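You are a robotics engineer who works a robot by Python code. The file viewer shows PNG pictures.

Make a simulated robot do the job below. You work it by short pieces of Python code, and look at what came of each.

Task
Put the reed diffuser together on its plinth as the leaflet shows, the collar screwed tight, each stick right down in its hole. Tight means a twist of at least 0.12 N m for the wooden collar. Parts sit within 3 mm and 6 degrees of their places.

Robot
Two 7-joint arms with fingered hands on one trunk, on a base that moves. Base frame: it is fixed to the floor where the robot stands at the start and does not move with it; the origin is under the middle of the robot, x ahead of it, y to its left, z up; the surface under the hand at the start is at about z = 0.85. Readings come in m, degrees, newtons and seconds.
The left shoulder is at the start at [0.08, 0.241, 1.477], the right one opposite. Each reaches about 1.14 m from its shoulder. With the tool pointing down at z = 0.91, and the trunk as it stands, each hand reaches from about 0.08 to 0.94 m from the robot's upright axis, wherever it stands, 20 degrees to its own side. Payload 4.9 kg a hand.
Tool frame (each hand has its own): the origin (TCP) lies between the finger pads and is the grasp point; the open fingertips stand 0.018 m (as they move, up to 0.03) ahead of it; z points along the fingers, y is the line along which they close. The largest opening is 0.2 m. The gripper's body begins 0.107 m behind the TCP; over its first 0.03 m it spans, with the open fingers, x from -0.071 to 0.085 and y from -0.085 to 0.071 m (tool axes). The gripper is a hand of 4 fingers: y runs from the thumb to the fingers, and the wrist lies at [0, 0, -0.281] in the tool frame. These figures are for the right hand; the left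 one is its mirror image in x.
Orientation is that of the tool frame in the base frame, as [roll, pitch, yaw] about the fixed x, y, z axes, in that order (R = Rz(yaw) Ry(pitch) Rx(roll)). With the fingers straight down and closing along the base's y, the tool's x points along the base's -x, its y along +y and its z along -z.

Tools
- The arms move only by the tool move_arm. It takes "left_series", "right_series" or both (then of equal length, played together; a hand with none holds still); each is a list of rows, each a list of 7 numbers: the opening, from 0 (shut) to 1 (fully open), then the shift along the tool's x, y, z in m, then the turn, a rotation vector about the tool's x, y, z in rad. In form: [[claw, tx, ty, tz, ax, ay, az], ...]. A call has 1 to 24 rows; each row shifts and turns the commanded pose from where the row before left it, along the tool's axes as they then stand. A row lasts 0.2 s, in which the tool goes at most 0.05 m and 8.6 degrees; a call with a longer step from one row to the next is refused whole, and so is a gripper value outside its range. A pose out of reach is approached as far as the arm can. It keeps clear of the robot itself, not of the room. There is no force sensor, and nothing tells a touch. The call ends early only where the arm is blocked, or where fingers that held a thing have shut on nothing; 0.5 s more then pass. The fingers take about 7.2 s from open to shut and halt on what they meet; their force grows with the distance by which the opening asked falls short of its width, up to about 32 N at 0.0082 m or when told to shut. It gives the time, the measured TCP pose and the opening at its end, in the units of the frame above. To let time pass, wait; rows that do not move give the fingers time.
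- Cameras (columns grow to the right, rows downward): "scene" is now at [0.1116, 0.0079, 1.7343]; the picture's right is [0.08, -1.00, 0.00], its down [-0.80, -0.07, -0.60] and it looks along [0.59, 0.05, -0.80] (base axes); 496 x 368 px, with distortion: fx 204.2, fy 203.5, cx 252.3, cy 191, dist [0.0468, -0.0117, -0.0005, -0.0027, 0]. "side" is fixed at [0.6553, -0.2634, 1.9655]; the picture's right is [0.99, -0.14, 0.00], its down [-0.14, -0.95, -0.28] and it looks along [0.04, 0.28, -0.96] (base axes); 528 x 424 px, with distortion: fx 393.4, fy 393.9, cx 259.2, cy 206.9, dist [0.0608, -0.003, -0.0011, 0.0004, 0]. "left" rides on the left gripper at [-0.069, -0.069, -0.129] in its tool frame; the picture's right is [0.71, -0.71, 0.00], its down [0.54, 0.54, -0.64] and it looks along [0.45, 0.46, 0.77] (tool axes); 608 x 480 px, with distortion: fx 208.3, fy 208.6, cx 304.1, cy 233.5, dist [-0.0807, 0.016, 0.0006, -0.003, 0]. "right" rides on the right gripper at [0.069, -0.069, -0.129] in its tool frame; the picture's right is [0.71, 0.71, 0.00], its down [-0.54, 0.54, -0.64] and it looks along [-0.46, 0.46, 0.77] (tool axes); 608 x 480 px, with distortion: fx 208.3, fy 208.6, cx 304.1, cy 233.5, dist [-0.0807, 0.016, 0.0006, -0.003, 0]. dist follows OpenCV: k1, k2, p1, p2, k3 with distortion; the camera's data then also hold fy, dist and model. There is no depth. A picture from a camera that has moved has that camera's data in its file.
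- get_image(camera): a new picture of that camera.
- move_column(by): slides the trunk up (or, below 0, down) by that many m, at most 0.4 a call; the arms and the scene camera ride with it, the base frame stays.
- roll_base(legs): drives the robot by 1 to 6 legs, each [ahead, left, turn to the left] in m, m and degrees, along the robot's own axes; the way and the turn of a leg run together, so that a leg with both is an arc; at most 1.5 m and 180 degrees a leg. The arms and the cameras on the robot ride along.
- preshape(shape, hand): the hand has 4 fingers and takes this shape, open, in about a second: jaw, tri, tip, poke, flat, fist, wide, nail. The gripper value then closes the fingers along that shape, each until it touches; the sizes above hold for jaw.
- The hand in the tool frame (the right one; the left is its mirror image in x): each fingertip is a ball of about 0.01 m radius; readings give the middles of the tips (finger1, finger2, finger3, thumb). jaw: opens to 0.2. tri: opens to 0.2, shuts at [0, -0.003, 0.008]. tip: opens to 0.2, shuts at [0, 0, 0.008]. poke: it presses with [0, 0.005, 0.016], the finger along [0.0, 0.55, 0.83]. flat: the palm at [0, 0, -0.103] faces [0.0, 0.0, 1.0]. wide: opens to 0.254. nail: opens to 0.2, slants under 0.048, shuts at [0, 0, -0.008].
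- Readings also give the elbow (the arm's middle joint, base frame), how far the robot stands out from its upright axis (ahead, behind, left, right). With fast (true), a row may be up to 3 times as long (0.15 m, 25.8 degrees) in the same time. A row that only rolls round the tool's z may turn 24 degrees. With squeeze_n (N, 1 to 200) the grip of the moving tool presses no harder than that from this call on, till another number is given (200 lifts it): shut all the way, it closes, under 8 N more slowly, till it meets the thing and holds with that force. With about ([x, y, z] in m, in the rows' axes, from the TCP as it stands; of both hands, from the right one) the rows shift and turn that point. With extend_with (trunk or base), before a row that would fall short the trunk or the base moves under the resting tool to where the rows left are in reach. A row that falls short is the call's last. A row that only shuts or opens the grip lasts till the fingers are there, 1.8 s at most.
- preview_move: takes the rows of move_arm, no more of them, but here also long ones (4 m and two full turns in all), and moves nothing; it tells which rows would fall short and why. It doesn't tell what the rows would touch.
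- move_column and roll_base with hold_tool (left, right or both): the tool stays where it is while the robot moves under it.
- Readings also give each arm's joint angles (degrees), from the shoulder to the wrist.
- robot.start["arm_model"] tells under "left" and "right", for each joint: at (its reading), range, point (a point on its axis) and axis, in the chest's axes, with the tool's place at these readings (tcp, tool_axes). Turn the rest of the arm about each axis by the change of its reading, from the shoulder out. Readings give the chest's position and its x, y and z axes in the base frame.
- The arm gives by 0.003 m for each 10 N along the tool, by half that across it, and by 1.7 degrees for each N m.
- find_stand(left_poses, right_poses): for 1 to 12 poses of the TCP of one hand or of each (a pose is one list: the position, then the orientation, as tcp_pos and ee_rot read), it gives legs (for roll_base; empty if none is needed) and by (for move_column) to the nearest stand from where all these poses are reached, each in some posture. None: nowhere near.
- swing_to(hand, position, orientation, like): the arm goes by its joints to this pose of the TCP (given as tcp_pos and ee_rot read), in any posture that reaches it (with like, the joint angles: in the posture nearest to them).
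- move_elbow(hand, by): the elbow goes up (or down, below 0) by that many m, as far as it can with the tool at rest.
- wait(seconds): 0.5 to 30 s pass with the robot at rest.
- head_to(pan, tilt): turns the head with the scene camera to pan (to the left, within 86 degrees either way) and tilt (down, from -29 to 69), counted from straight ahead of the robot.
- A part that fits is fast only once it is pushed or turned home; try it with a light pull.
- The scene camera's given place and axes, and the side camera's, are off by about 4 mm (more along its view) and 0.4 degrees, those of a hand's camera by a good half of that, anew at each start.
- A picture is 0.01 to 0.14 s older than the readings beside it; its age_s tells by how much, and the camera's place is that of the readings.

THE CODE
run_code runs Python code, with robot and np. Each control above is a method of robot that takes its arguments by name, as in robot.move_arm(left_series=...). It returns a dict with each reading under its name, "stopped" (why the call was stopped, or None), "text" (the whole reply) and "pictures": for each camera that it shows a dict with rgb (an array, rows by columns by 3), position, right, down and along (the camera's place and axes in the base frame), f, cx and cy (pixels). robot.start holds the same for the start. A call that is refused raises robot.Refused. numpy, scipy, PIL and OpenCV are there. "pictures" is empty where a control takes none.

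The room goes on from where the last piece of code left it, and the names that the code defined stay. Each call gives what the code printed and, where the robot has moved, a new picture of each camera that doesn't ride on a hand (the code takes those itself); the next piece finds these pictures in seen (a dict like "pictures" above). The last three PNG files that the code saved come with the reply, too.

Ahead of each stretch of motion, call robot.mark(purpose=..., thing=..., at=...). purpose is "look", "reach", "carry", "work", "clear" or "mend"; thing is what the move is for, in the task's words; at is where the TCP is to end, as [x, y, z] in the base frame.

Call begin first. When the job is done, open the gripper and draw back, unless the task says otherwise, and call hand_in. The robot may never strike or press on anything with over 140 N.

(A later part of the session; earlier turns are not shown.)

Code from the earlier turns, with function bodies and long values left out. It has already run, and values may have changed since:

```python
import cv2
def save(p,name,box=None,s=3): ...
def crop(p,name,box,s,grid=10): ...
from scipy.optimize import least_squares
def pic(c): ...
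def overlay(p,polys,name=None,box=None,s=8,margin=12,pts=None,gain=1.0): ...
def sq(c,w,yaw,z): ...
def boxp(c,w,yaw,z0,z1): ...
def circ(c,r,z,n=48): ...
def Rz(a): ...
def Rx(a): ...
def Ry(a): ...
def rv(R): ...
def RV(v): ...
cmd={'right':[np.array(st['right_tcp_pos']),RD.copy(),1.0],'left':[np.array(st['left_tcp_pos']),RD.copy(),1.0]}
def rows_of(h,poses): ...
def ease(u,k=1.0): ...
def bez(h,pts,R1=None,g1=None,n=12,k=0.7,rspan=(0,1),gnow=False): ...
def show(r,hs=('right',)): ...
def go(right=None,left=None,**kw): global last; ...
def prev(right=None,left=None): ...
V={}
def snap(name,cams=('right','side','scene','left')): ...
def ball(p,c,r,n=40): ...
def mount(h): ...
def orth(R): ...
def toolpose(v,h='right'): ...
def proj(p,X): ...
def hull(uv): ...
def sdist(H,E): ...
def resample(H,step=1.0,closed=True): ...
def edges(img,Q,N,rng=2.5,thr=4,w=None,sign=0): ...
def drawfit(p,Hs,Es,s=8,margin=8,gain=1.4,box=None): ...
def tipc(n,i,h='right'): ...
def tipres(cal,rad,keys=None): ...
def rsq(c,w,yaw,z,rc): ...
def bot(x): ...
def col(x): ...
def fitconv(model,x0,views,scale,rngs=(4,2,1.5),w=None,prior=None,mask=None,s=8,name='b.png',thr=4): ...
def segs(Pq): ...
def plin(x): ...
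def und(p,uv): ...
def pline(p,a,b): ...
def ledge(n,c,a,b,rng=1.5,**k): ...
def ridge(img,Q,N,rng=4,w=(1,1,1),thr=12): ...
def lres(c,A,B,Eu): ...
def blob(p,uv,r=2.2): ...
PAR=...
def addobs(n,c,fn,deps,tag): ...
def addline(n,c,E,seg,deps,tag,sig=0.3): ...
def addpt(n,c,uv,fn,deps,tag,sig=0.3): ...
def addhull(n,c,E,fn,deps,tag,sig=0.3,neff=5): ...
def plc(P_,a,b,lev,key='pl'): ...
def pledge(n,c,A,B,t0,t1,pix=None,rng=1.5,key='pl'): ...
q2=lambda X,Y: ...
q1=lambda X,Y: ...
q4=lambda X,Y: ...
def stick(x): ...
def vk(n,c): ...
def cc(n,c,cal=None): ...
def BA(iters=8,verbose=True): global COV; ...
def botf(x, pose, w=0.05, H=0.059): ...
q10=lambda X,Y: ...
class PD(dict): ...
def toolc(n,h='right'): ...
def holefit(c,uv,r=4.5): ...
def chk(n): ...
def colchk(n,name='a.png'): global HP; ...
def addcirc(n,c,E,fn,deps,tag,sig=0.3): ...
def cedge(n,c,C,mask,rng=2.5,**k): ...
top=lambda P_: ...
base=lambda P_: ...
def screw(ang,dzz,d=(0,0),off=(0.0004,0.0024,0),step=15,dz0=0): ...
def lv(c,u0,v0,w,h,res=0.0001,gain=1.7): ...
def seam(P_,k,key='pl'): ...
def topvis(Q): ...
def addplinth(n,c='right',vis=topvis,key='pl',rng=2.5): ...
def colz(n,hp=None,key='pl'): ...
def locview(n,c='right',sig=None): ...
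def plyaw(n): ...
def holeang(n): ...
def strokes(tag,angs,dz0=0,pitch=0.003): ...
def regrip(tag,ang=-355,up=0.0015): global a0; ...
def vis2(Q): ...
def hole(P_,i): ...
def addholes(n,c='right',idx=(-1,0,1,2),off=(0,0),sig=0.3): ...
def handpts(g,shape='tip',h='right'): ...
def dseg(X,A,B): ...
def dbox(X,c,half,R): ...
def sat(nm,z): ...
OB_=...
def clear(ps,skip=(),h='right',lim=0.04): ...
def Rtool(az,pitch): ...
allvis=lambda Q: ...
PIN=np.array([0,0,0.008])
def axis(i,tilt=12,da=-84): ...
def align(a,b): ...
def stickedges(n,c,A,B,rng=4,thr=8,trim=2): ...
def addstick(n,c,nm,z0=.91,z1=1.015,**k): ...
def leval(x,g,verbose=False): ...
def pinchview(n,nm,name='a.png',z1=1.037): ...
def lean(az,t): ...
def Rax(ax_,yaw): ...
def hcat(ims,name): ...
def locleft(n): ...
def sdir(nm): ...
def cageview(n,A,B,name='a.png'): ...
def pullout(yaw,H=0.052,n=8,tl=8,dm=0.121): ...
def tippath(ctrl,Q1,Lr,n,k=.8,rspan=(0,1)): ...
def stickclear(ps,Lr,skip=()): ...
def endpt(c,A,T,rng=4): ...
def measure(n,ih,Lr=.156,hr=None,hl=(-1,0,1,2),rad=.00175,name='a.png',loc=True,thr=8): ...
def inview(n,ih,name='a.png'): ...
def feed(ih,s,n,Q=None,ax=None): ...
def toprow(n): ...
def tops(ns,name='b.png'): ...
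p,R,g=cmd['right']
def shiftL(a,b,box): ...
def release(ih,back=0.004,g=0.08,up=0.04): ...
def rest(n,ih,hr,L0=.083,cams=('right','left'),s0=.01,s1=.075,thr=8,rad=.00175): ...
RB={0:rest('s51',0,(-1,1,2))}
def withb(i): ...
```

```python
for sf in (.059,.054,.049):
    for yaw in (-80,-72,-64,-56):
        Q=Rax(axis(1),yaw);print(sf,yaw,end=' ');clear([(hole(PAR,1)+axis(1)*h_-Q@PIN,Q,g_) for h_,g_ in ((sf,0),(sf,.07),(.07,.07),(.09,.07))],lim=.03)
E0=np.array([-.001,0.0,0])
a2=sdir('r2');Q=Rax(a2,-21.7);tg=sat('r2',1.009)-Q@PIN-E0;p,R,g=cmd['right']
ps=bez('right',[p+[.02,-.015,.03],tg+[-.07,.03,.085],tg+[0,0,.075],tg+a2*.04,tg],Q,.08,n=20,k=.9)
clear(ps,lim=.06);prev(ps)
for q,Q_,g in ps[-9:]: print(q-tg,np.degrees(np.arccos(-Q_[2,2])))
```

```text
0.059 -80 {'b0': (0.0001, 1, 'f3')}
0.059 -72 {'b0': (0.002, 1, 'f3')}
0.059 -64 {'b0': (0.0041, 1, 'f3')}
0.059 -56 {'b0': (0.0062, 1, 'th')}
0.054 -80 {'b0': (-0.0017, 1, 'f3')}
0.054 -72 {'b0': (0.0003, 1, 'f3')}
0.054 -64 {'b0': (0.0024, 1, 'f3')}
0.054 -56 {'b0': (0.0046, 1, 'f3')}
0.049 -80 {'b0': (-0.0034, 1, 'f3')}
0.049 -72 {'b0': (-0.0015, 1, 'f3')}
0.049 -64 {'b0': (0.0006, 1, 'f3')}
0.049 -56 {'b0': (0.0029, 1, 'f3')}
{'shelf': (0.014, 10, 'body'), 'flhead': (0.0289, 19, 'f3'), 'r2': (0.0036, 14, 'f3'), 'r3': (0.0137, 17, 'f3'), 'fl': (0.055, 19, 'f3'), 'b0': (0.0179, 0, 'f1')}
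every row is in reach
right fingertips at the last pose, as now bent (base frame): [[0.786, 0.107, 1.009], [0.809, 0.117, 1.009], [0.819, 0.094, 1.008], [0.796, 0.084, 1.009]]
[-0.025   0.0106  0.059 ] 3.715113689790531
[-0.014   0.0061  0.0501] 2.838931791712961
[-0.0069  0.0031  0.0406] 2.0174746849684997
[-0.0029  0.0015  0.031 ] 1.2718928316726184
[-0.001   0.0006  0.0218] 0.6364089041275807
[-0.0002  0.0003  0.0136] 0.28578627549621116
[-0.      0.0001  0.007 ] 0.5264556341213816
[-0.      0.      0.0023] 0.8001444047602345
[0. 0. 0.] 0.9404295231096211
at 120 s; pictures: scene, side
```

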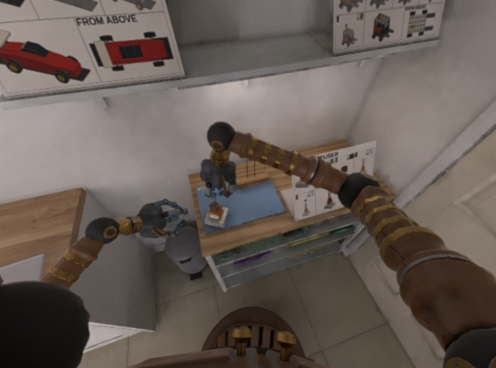

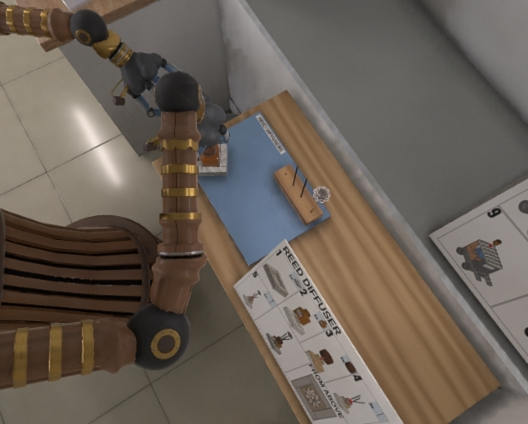

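```python
def chain(h,*steps):
    sv=cmd[h];out=[]
    for f in steps:
        ps=f();out+=ps;cmd[h]=list(ps[-1])
    cmd[h]=sv;return out
def toreed(nm,zp,yaw=-21.7,n1=14):
    a=sdir(nm);Q=Rax(a,yaw);tg=sat(nm,zp)-Q@PIN-E0;p,R,g=cmd['right'];Qa=Rax(lean(200,5),yaw);ab=sat(nm,1.052)-Qa@PIN-E0
    return chain('right',lambda:bez('right',[p+[.03,-.015,.03],ab+[-.04,.015,.04],ab+[0,0,.022],ab],Qa,.08,n=n1,k=.6),lambda:bez('right',[tg],Q,n=5,k=.35)),tg
ps,tg=toreed('r2',1.014);clear(ps,lim=.06)
robot.mark(purpose='reach',thing='reed stick',at=list(map(float,tg)))
r=go(ps);chk('s52');n='s52'
for nm in ['r2','r3']: print(len(addstick(n,'right',nm,.91,.965)))
print(len(addstick(n,'right','fl',.91,.965,thr=4)))
locview(n);locleft(n);p_,R_=toolc(n);print('base',sat('r2',1.014)-p_-R_@PIN)
cageview(n,sat('r2',.903),sat('r2',1.037))
```

```text
{'shelf': (0.0165, 9, 'body'), 'flhead': (0.0297, 18, 'f3'), 'r2': (0.0046, 18, 'f1'), 'r3': (0.0137, 17, 'f3'), 'fl': (0.0565, 18, 'f3'), 'b0': (0.0183, 0, 'f1')}
t 123.9 stopped None chest [0.0053, 0.004, 1.478]
right pos [0.8023, 0.1017, 1.0219] rot [-179.0, 0.4, 158.3] gap 0.016 | err mm [-1.   0.7 -0.1] deg [-0.14  0.09 -0.  ]
  tips [[0.0185, 0.0005, 0.0078], [-0.0001, 0.0179, 0.0079], [-0.018, 0.0006, 0.0093], [-0.0003, -0.0181, 0.0072]] 
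  q [-1.6, 70.0, -74.8, 50.7, 64.3, -89.0, -18.3] elbow [0.5046, -0.1921, 1.3346]
camtool [0.8018 0.1016 1.0228] err [-1.5  0.6  0.8] [-0.1  -0.06  0.01]
18
22
11
base [-0.0016 -0.001  -0.0016]
at 124 s; pictures: scene, side, a.png
```

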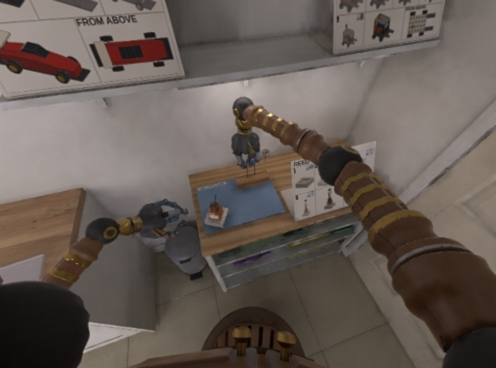

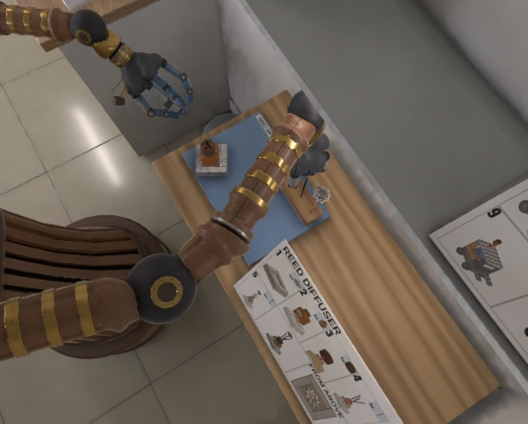

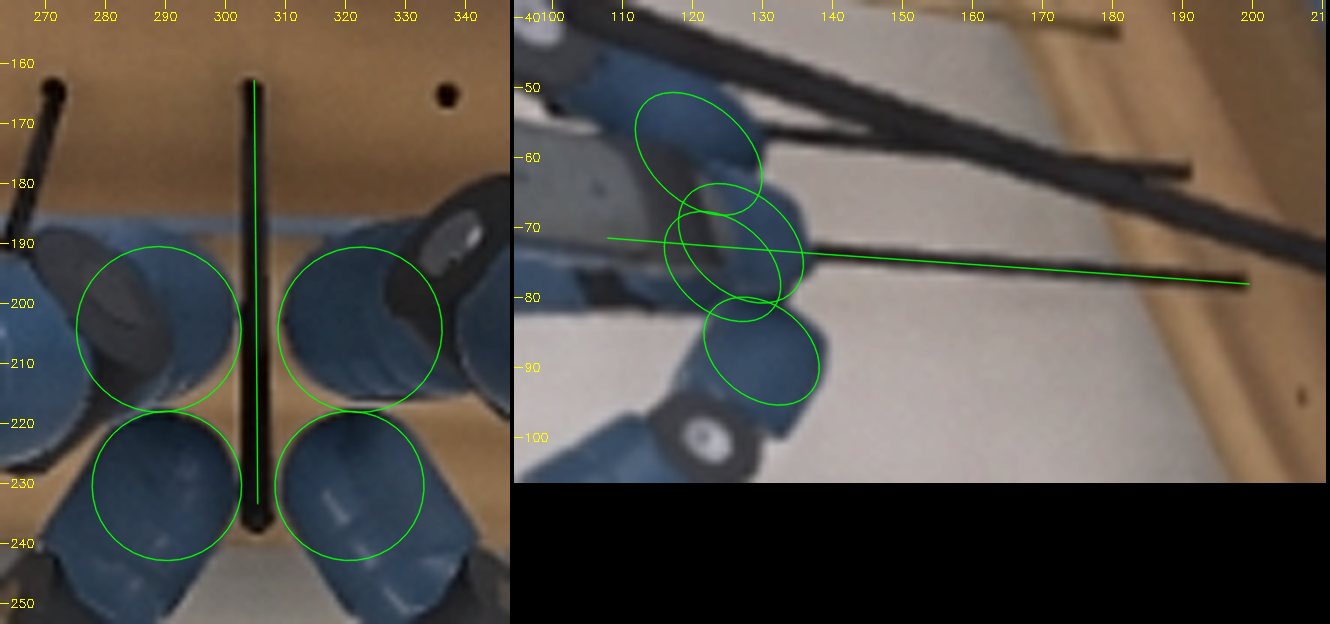

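```python
p,R,g=cmd['right'];r=go([(p,R,0.005)],squeeze_n=8);chk('s53')
del OB_['r2']
robot.mark(purpose='carry',thing='reed stick',at=list(map(float,hole(PAR,1)+axis(1)*.067)))
E0=np.array([-.0005,0.0,0]);Lr=.1455
ax=axis(1,6);Q=Rax(ax,34);t1=hole(PAR,1)+ax*.010-E0
p1=pullout(-21.7,dm=.111,n=7)
ps=chain('right',lambda:p1,lambda:tippath([(.70,.16,.95),t1+[.012,.004,.018],t1+[-.002,0,.008],t1],Q,Lr,17,rspan=(.1,1)))
clear(ps,lim=.06);stickclear(ps[7:],Lr)
t_=robot.preview_move(right_series=rows_of('right',ps))['text'];print(t_)
```

```text
t 125.0 stopped None chest [0.0053, 0.0039, 1.478]
right pos [0.802, 0.1014, 1.0217] rot [-179.0, 0.3, 158.3] gap 0.0 | err mm [-1.3  0.4 -0.3] deg [-0.1   0.18 -0.  ]
  tips [[0.0102, -0.0003, 0.0083], [-0.0002, 0.0099, 0.0094], [-0.0079, -0.0003, 0.0094], [0.0003, -0.0069, 0.0081]] 
  q [-1.7, 70.0, -74.8, 50.6, 64.3, -89.1, -18.3] elbow [0.5046, -0.1921, 1.3346]
camtool [0.8016 0.1013 1.0226] err [-1.8  0.3  0.6] [-0.13  0.02  0.01]
{'shelf': (0.0176, 23, 'body'), 'flhead': (0.0319, 0, 'f3'), 'r3': (0.0142, 0, 'f3'), 'fl': (0.0597, 0, 'f3')}
stick {'rack': (0.0167, 0), 'bottle': (0.0082, 16), 'b0': (0.0069, 10)}
every row is in reach
right fingertips at the last pose, as now bent (base frame): [[0.583, 0.229, 1.126], [0.586, 0.243, 1.125], [0.598, 0.239, 1.123], [0.596, 0.228, 1.125]]
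at 125 s; pictures: scene, side
```

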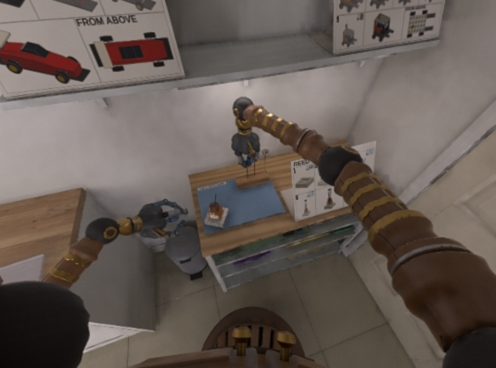

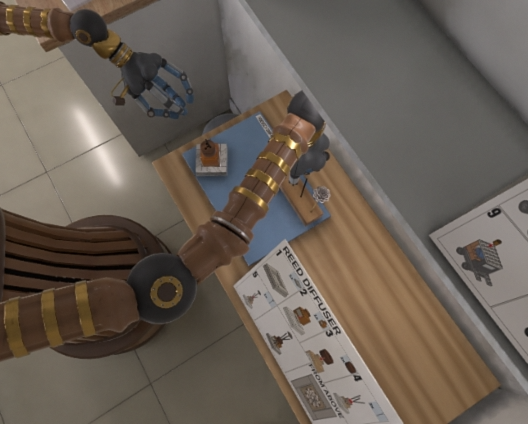

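```python
ps=chain('right',lambda:p1,lambda:tippath([(.70,.18,.95),t1+[.02,.02,.018],t1+[0,.005,.008],t1],Q,Lr,17,rspan=(.15,1)))
clear(ps,lim=.06);stickclear(ps[7:],Lr)
r=go(ps);chk('s54')
A,T,u,hgt,off=measure('s54',1,Lr,hr=(-1,2),hl=(-1,1,2));print(T-hole(PAR,1),u)
save(V['s54']['left'],'b.png',(0,0,400,200),3)
```

```text
{'shelf': (0.0176, 23, 'body'), 'flhead': (0.0319, 0, 'f3'), 'r3': (0.0142, 0, 'f3'), 'fl': (0.0597, 0, 'f3')}
stick {'rack': (0.0167, 0), 'bottle': (0.0082, 16), 'b0': (0.0107, 16)}
t 130.3 stopped None chest [0.0056, 0.0031, 1.4768]
right pos [0.5918, 0.2344, 1.1356] rot [178.3, -5.6, -145.9] gap 0.0 | err mm [-1.6 -1.2  2.8] deg [-0.02 -0.16  0.02]
  tips [[0.0098, 0.0003, 0.0088], [-0.0002, 0.0099, 0.0094], [-0.0079, -0.0003, 0.0094], [0.0003, -0.0069, 0.0081]] 
  q [-5.7, 74.1, -76.7, 77.8, 76.6, -101.6, -42.8] elbow [0.5054, -0.158, 1.3675]
camtool [0.5914 0.2335 1.135 ] err [-2.  -2.2  2.2] [-0.07 -0.1  -0.16]
len 0.1458 tip in tool [  0.3  -0.9 153.9] height 0.0119 off mm [-1.54 -2.05  0.44] angle to axis 6.8 res [-0.1 -1.6 -0.6  0.   0.1 -0. ] 19 122
[ 0.0008 -0.0014  0.0121] [0.0849 0.0366 0.9957]
at 130 s; pictures: scene, side, a.png, b.png
```

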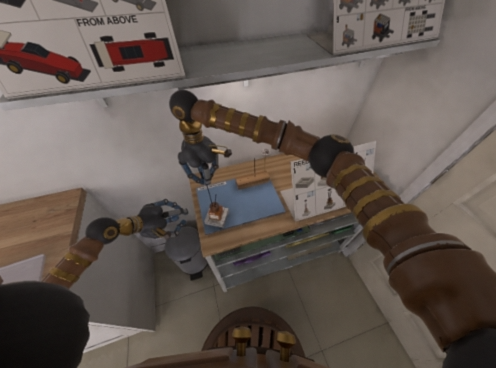

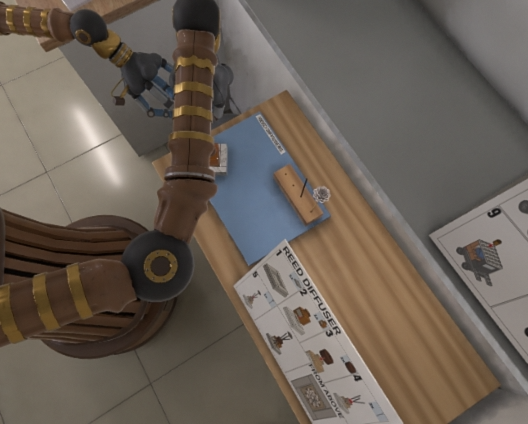

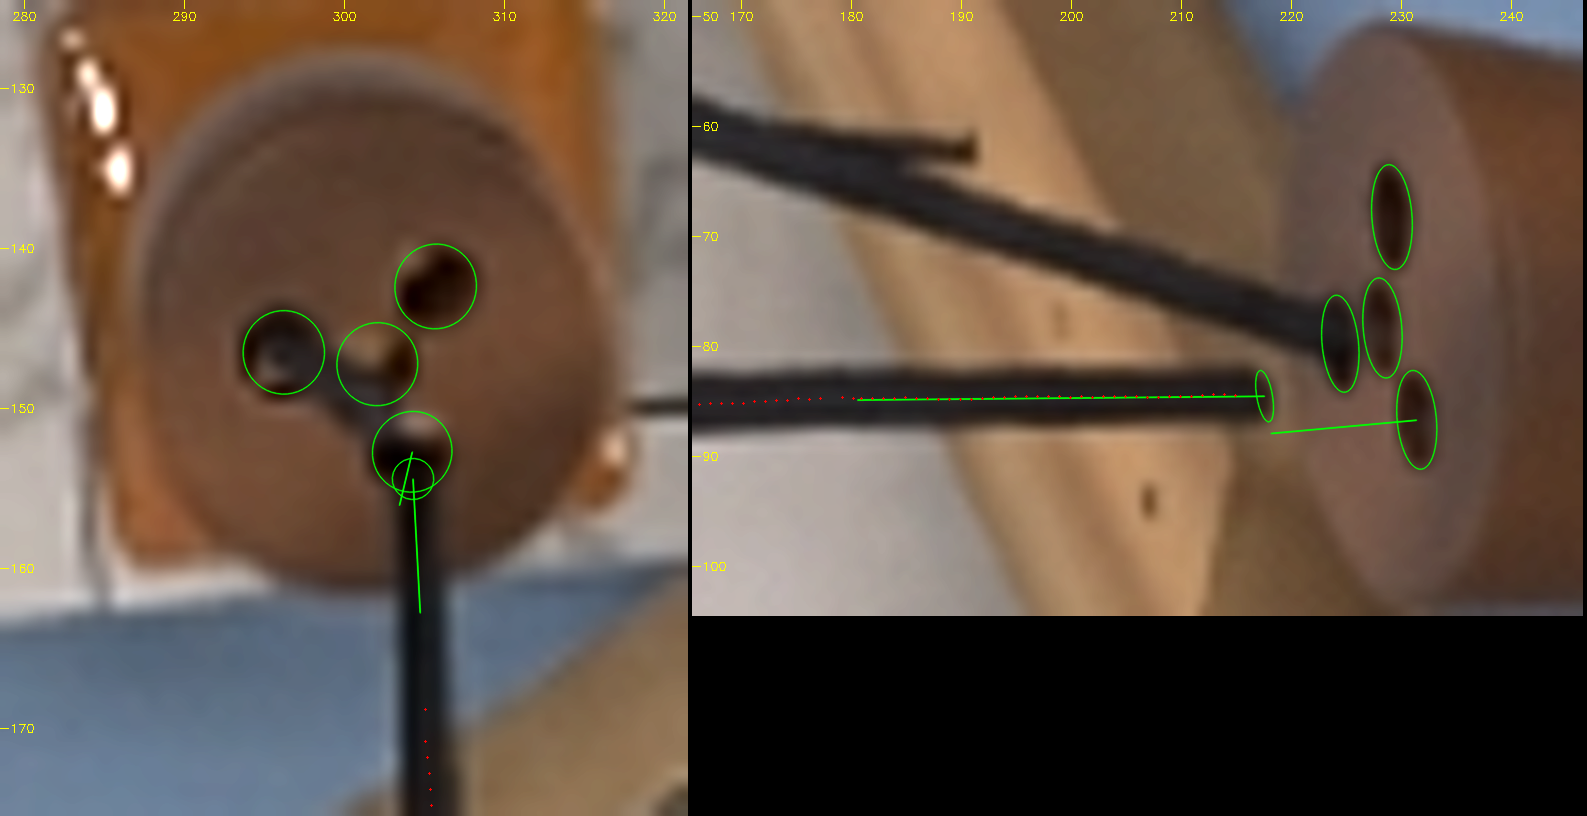

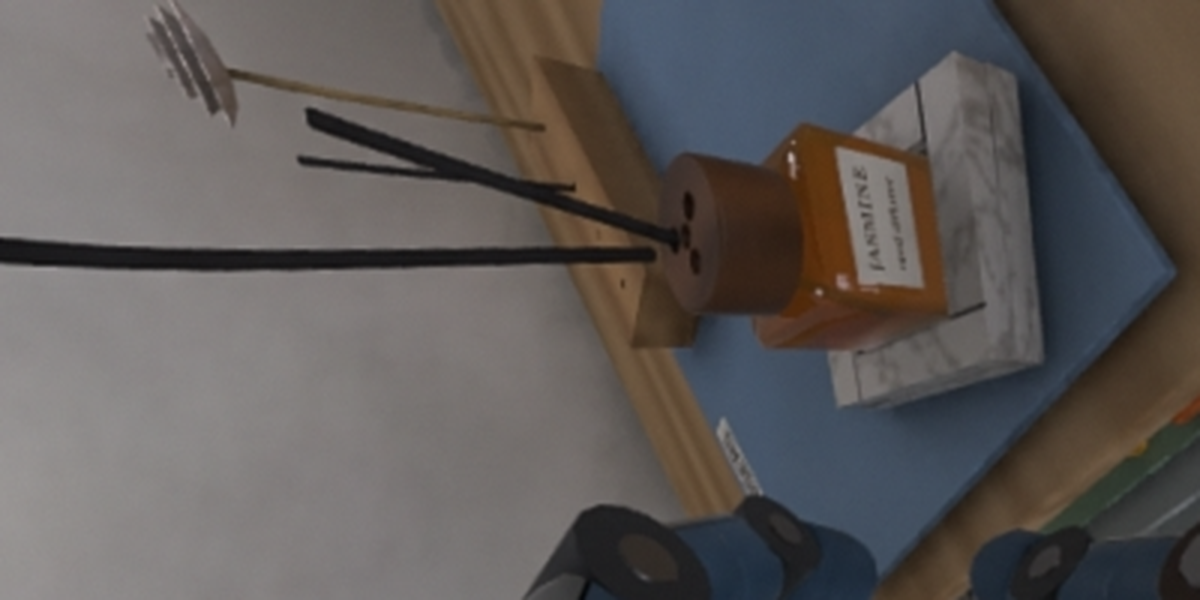

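```python
p,R,g=cmd['right'];d=hole(PAR,1)+[0.0002,0,.002]-T+[-.0003,-.0003,.0005]
r=go(bez('right',[p+d*[1,1,.4],p+d],n=4));chk('s55')
A,T,u,hgt,off=measure('s55',1,Lr,hr=(2,),hl=(-1,2));print(T-hole(PAR,1),u)
```

```text
t 131.3 stopped None chest [0.0056, 0.0034, 1.4768]
right pos [0.5924, 0.2362, 1.1243] rot [178.4, -5.7, -146.0] gap 0.0 | err mm [-0.1 -0.5  1. ] deg [-0.16 -0.13 -0.07]
  tips [[0.0098, 0.0003, 0.0088], [-0.0002, 0.0099, 0.0094], [-0.008, 0.0013, 0.0092], [0.0003, -0.0069, 0.0081]] 
  q [-6.1, 73.4, -77.0, 77.2, 75.9, -101.0, -43.1] elbow [0.5051, -0.1523, 1.3611]
camtool [0.5917 0.2388 1.124 ] err [-0.8  2.1  0.7] [-0.09 -0.17 -0.09]
len 0.1473 tip in tool [  0.4  -2.2 155.5] height -0.0007 off mm [ 0.99  0.61 -0.24] angle to axis 6.9 res [-1.5 -0.9 -0.   0.6 -0.8  0.1] 31 110
[ 0.0008  0.0006 -0.0009] [0.0809 0.0436 0.9958]
at 131 s; pictures: scene, side, a.png
```

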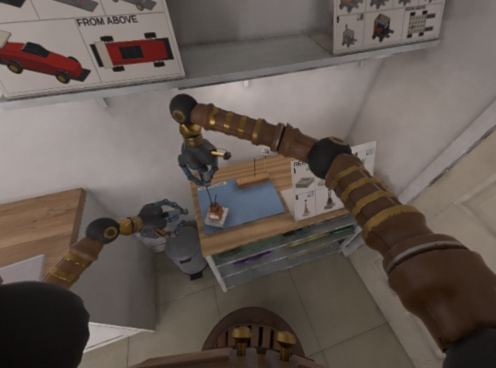

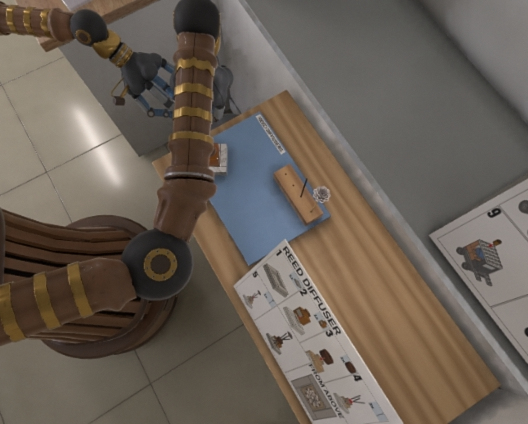

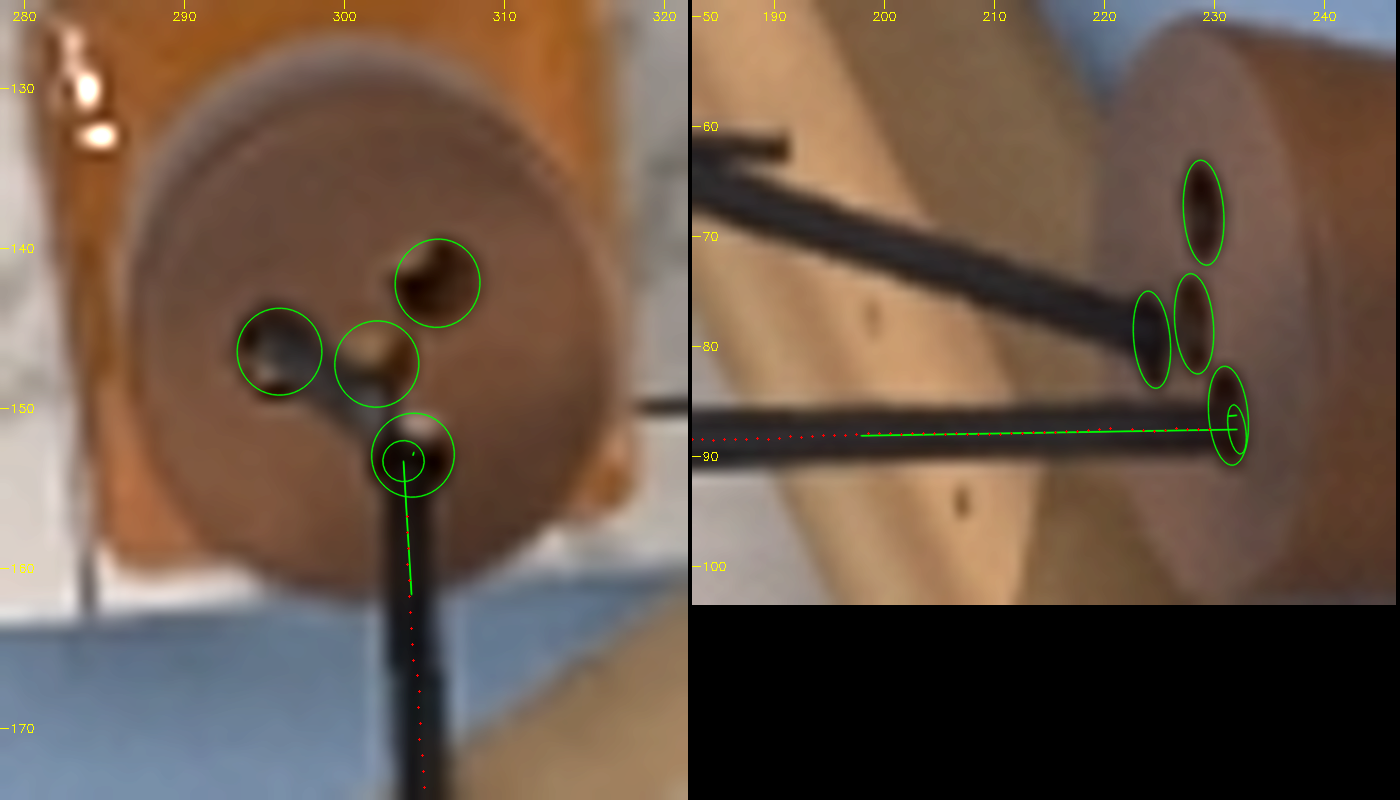

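```python
p,R,g=cmd['right'];H1=hole(PAR,1);a0=-R[:,2];s0_=(p+R@PIN-H1)@a0;m=p+R@PIN-a0*s0_;print(s0_,(m-H1)*1e3)
m1=m+[-.0007,-.0005,0];ps=[];E0=np.array([-.0005,0.0003,0])
for s_,t_,k in [(.142,6,0),(.137,6.7,0),(.131,7.8,.1),(.124,9.3,.25),(.116,11,.4),(.109,12,.5)]:
    a=axis(1,t_);Q=Rax(a,34);ps.append((m1*(1-k)+(H1-E0)*k+a*s_-Q@PIN,Q,g))
clear(ps,lim=.05)
r=go(ps);chk('s56');inview('s56',1);tops(['s54','s55','s56'])
```

```text
0.14597351889552346 [ 0.5204  1.3334 -0.0923]
{'shelf': (0.0155, 1, 'body'), 'b0': (0.0275, 5, 'f1')}
t 133.0 stopped None chest [0.0056, 0.0035, 1.4768]
right pos [0.5992, 0.2388, 1.0847] rot [176.5, -11.6, -145.7] gap 0.0 | err mm [-0.8  0.8  0.1] deg [-0.21  0.05 -0.04]
  tips [[0.01, 0.0008, 0.008], [0.0005, 0.0096, 0.0078], [-0.0079, -0.0006, 0.0083], [0.0003, -0.0069, 0.0081]] 
  q [-9.3, 71.5, -76.6, 67.1, 77.7, -101.0, -49.3] elbow [0.4978, -0.1307, 1.3418]
camtool [0.5989 0.239  1.0847] err [-1.1  1.1  0.1] [-0.12 -0.08 -0.15]
at 133 s; pictures: scene, side, a.png, b.png
```

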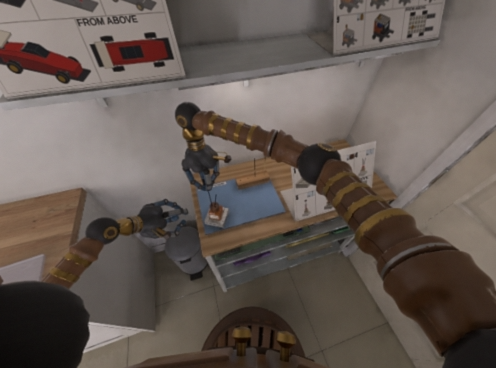

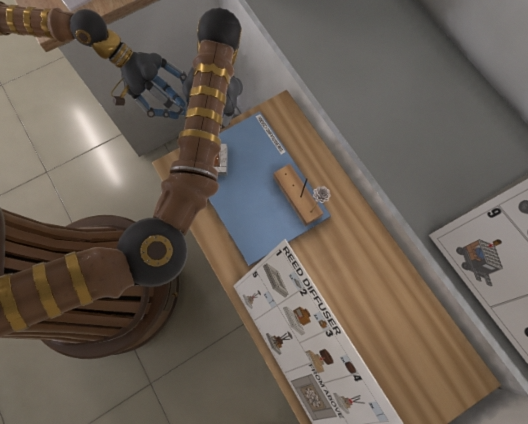

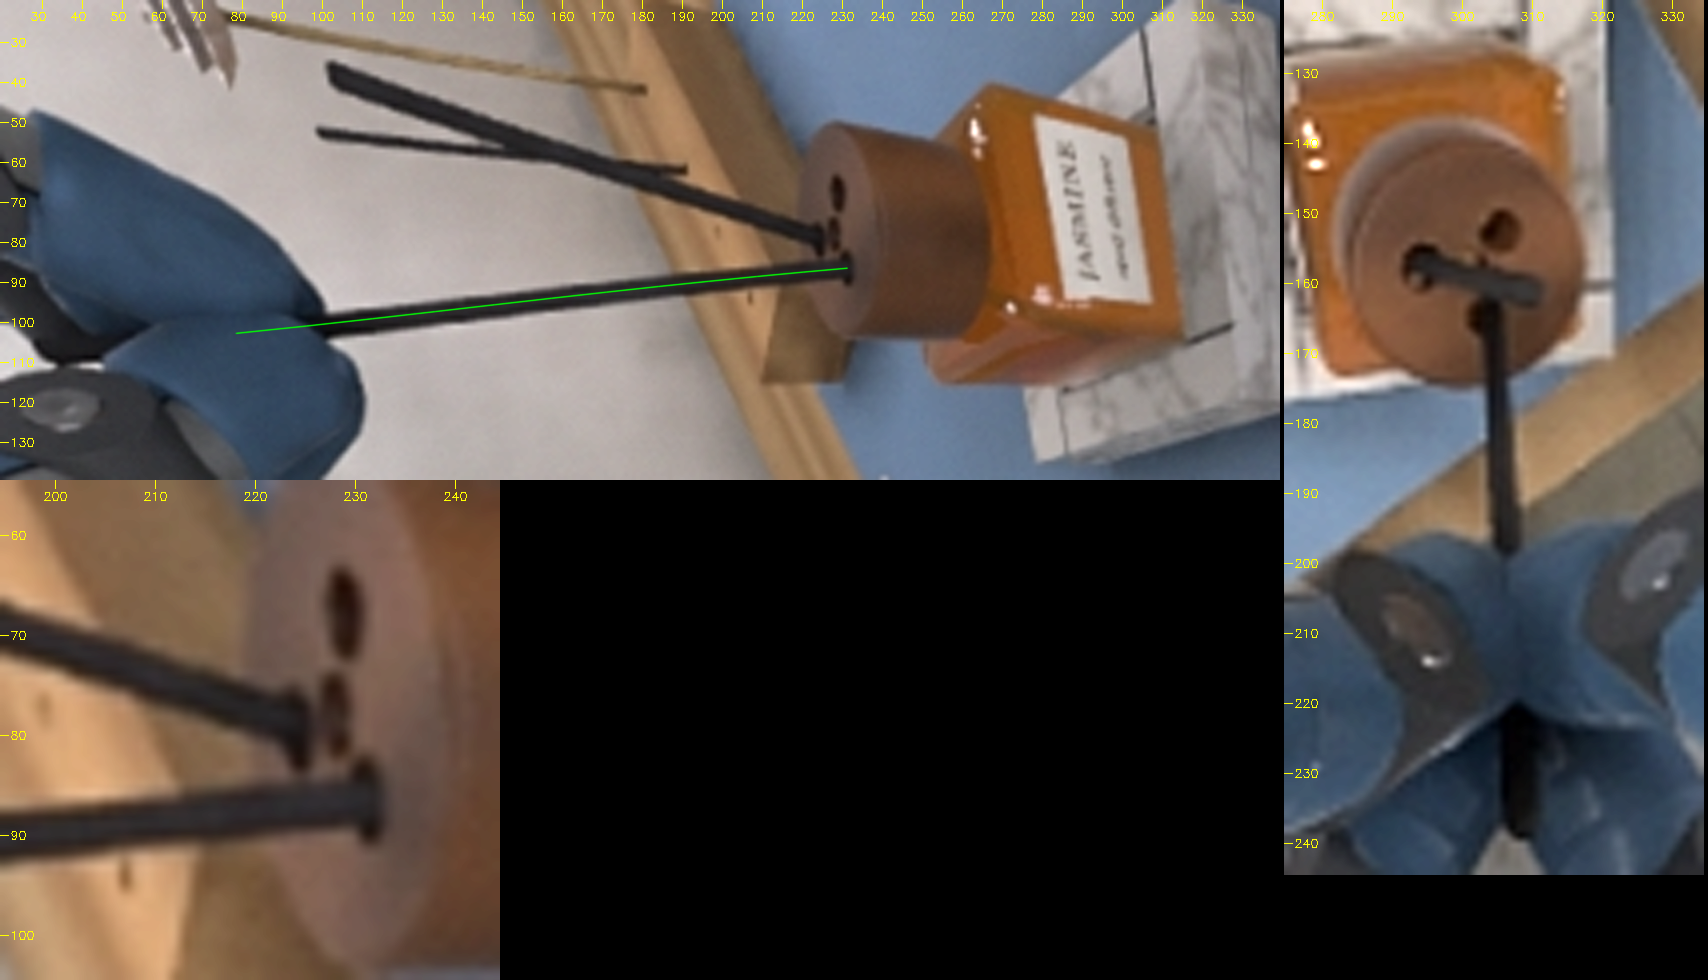

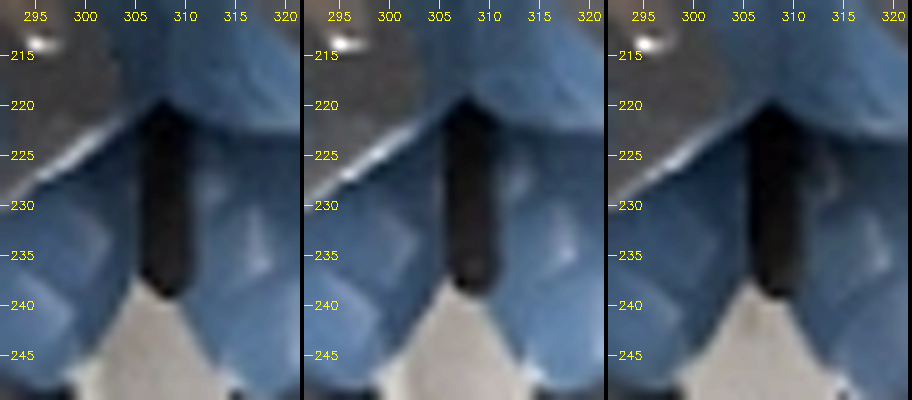

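```python
R=cmd['right'][1];E0=np.array([-.0005,0.0003,0])+R@np.array([0,.001,0])
ps=feed(1,.0565,9);clear(ps)
r=go(ps);chk('s57');inview('s57',1);tops(['s56','s57'])
n='s57'
for it in range(2): addplinth(n,'right',vis=lambda Q:Q[:,1]<180,key='pl3',rng=2);locview(n)
p_,R_=toolc(n);print(n,(p_+R_@PIN-hole(PAR,1))@axis(1))
```

```text
{'shelf': (0.0341, 0, 'body'), 'b0': (0.0051, 8, 'f1')}
t 135.1 stopped None chest [0.0054, 0.0033, 1.4767]
right pos [0.59, 0.2326, 1.035] rot [176.5, -11.4, -145.6] gap 0.0 | err mm [-0.4 -0.9  1.7] deg [-0.1  -0.12  0.06]
  tips [[0.0105, 0.0, 0.0081], [0.0005, 0.0096, 0.0078], [-0.0079, -0.0006, 0.0083], [0.0003, -0.0069, 0.0081]] 
  q [-8.6, 68.5, -78.9, 67.4, 75.8, -97.7, -49.6] elbow [0.488, -0.1406, 1.3202]
camtool [0.5899 0.2339 1.0362] err [-0.6  0.4  2.9] [-0.01 -0.14 -0.01]
s57 0.0592349181629418
at 135 s; pictures: scene, side, a.png, b.png
```

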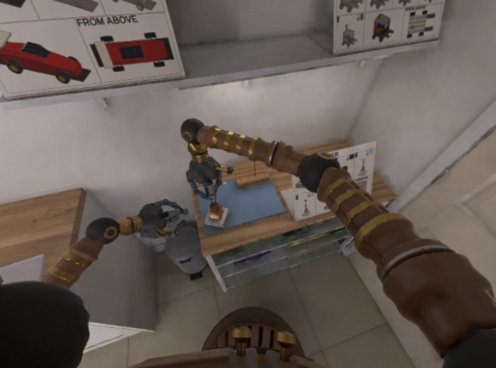

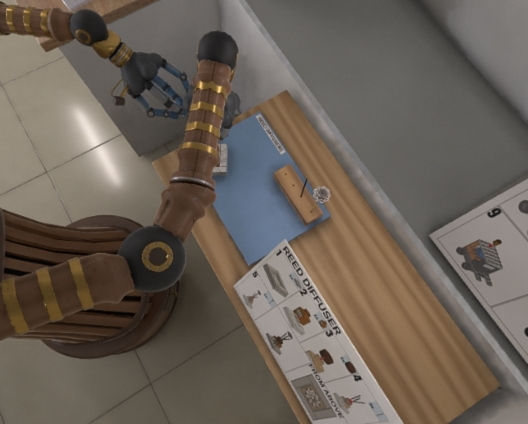

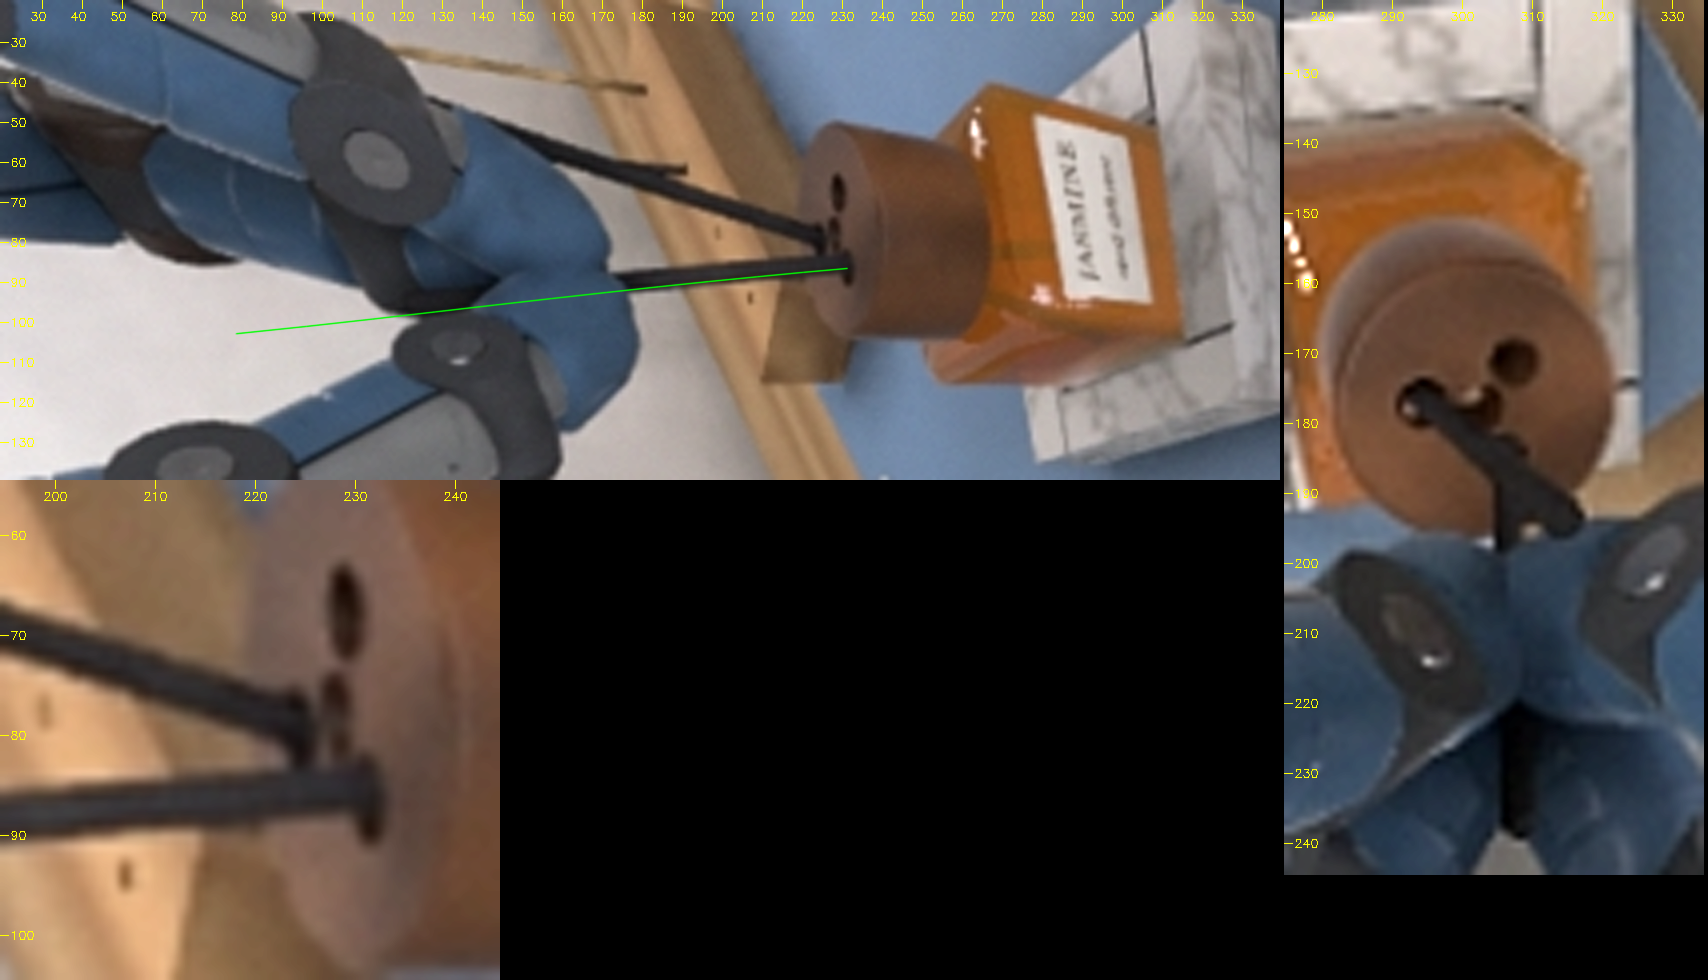

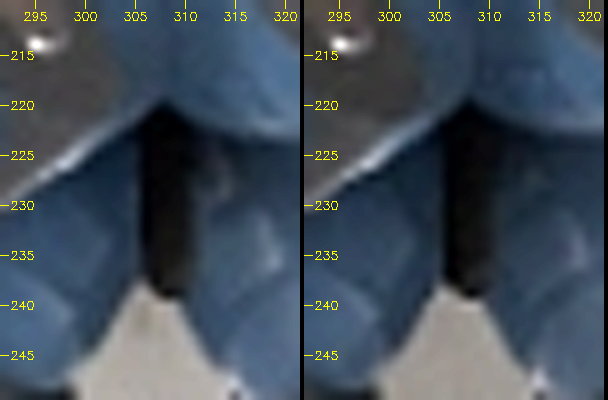

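```python
r=release(1,back=0.002,g=0.07,up=0.047);chk('s58');inview('s58',1)
RB[1]=rest('s58',1,(2,),s0=.03)
OB_['b1']=lambda X:dseg(X,*RB[1])-.002
E0=np.array([-.001,0.0004,0])
ps,tg=toreed('r3',1.025,n1=16);clear(ps,lim=.06);prev(ps)
```

```text
t 137.6 stopped None chest [0.0055, 0.0033, 1.4767]
right pos [0.597, 0.235, 1.0822] rot [176.5, -11.4, -145.7] gap 0.0137 | err mm [-3.2 -1.4  1. ] deg [-0.1  -0.12 -0.04]
  tips [[0.0169, -0.0001, 0.008], [-0.0003, 0.0171, 0.0086], [-0.0171, -0.0001, 0.0073], [0.0003, -0.0166, 0.0078]] 
  q [-8.6, 71.8, -77.6, 68.0, 78.4, -100.4, -48.9] elbow [0.4968, -0.1354, 1.3462]
camtool [0.5967 0.2362 1.0831] err [-3.5 -0.2  1.9] [-0.01 -0.13 -0.07]
s58 hole 1 out 0.0836 top [0.5941 0.2357 1.0518] tilt 12.5 az rel hole -83.7 off [ 0.2 -0.3  0. ] [18, 61]
{'shelf': (-0.0018, 7, 'body'), 'flhead': (0.0023, 20, 'f3'), 'r3': (0.0044, 18, 'f1'), 'fl': (0.0273, 20, 'f3'), 'b0': (0.0235, 0, 'f1'), 'b1': (0.0162, 0, 'f2')}
every row is in reach
right fingertips at the last pose, as now bent (base frame): [[0.804, 0.07, 1.024], [0.826, 0.08, 1.024], [0.836, 0.058, 1.025], [0.814, 0.048, 1.026]]
at 138 s; pictures: scene, side, a.png
```

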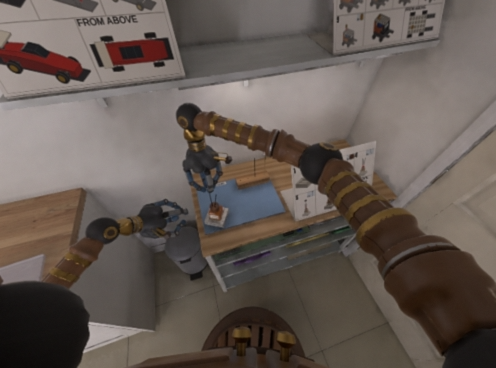

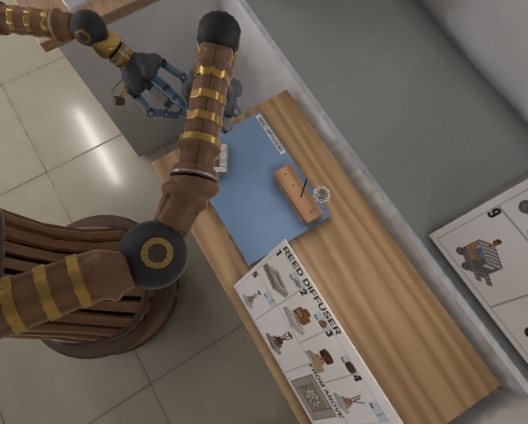

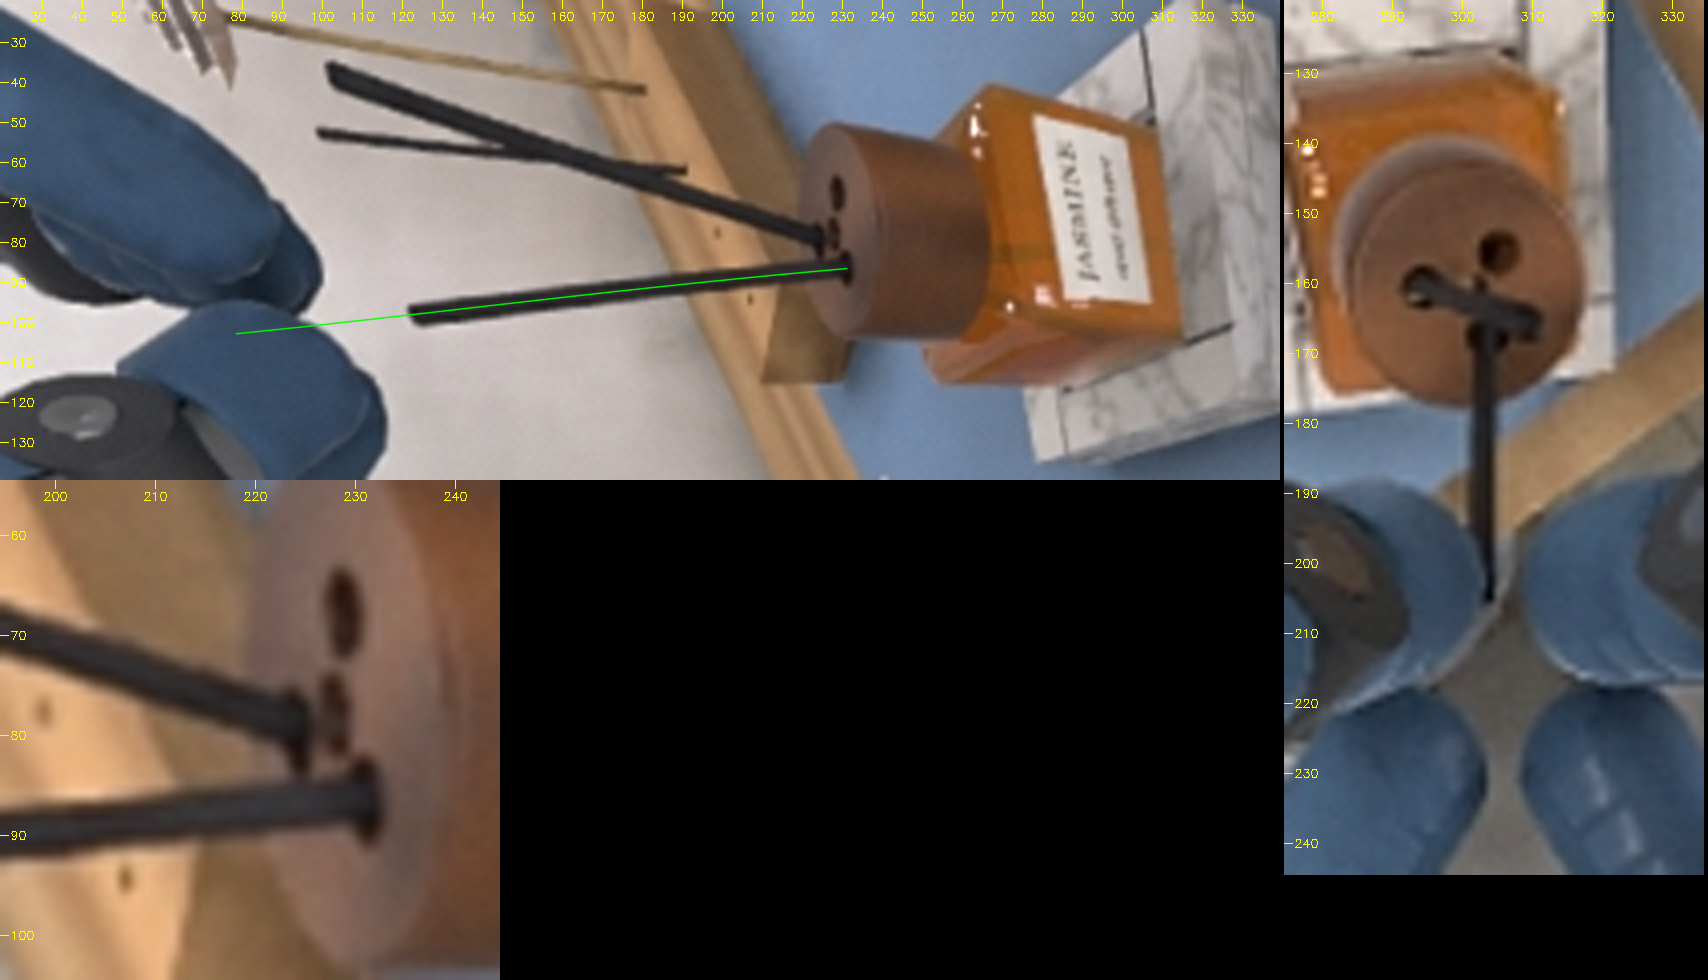

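```python
for n,c_ in [('s54','left'),('s42','left'),('s42','right')]: print(len(addstick(n,c_,'fl',.97 if n=='s54' else .93,1.03,thr=4)))
BA(3,verbose=['fl','r3','hl','pl3'])
def flrings(prof,A=None,u=None):
    A=sat('fl',1.0) if A is None else A;u=sdir('fl') if u is None else u;Rr_=align(np.array([0,0,1.]),u)
    return [A+circ((0,0),r_,z-1.0,32)@Rr_.T for r_,z in prof]
prof=[(.008,1.048),(.0225,1.058),(.018,1.065),(.005,1.075)]
hcat([overlay(cc(n,c_),flrings(prof),s=s_,margin=8,gain=1.4) for n,c_,s_ in [('s36','right',11),('s54','left',11),('s0','right',14),('s58','side',14)]],'a.png')
hcat([crop(V['s36']['right'],None,(135,145,195,195),14),crop(V['s38']['right'],None,(115,135,185,195),12)],'b.png')
```

```text
43
66
9
s0/ri/bot:1.1 s4/ri/r3:1.2 s4/ri/fl:1.1 s14/ri/pl:1.1 s16/ri/pl:1.1 s50/ri/pl:1.2 s52/ri/r3:2.3 s52/ri/fl:1.1 s54/ri/hl:1.7 s54/ri/hl:1.3
r3 [817.94  62.77 819.74  65.66] +- [0.52 0.3  0.47 0.31]
fl [839.16  14.02 844.65  14.76] +- [0.94 0.47 0.76 0.44]
pl3 [ 577.88  222.86 -130.95] +- [0.31 0.29 1.8 ]
hl [ 577.87  222.89  970.62 5938.61    8.13] +- [0.31 0.29 0.55 5.01 0.04]
at 138 s; pictures: a.png, b.png
```

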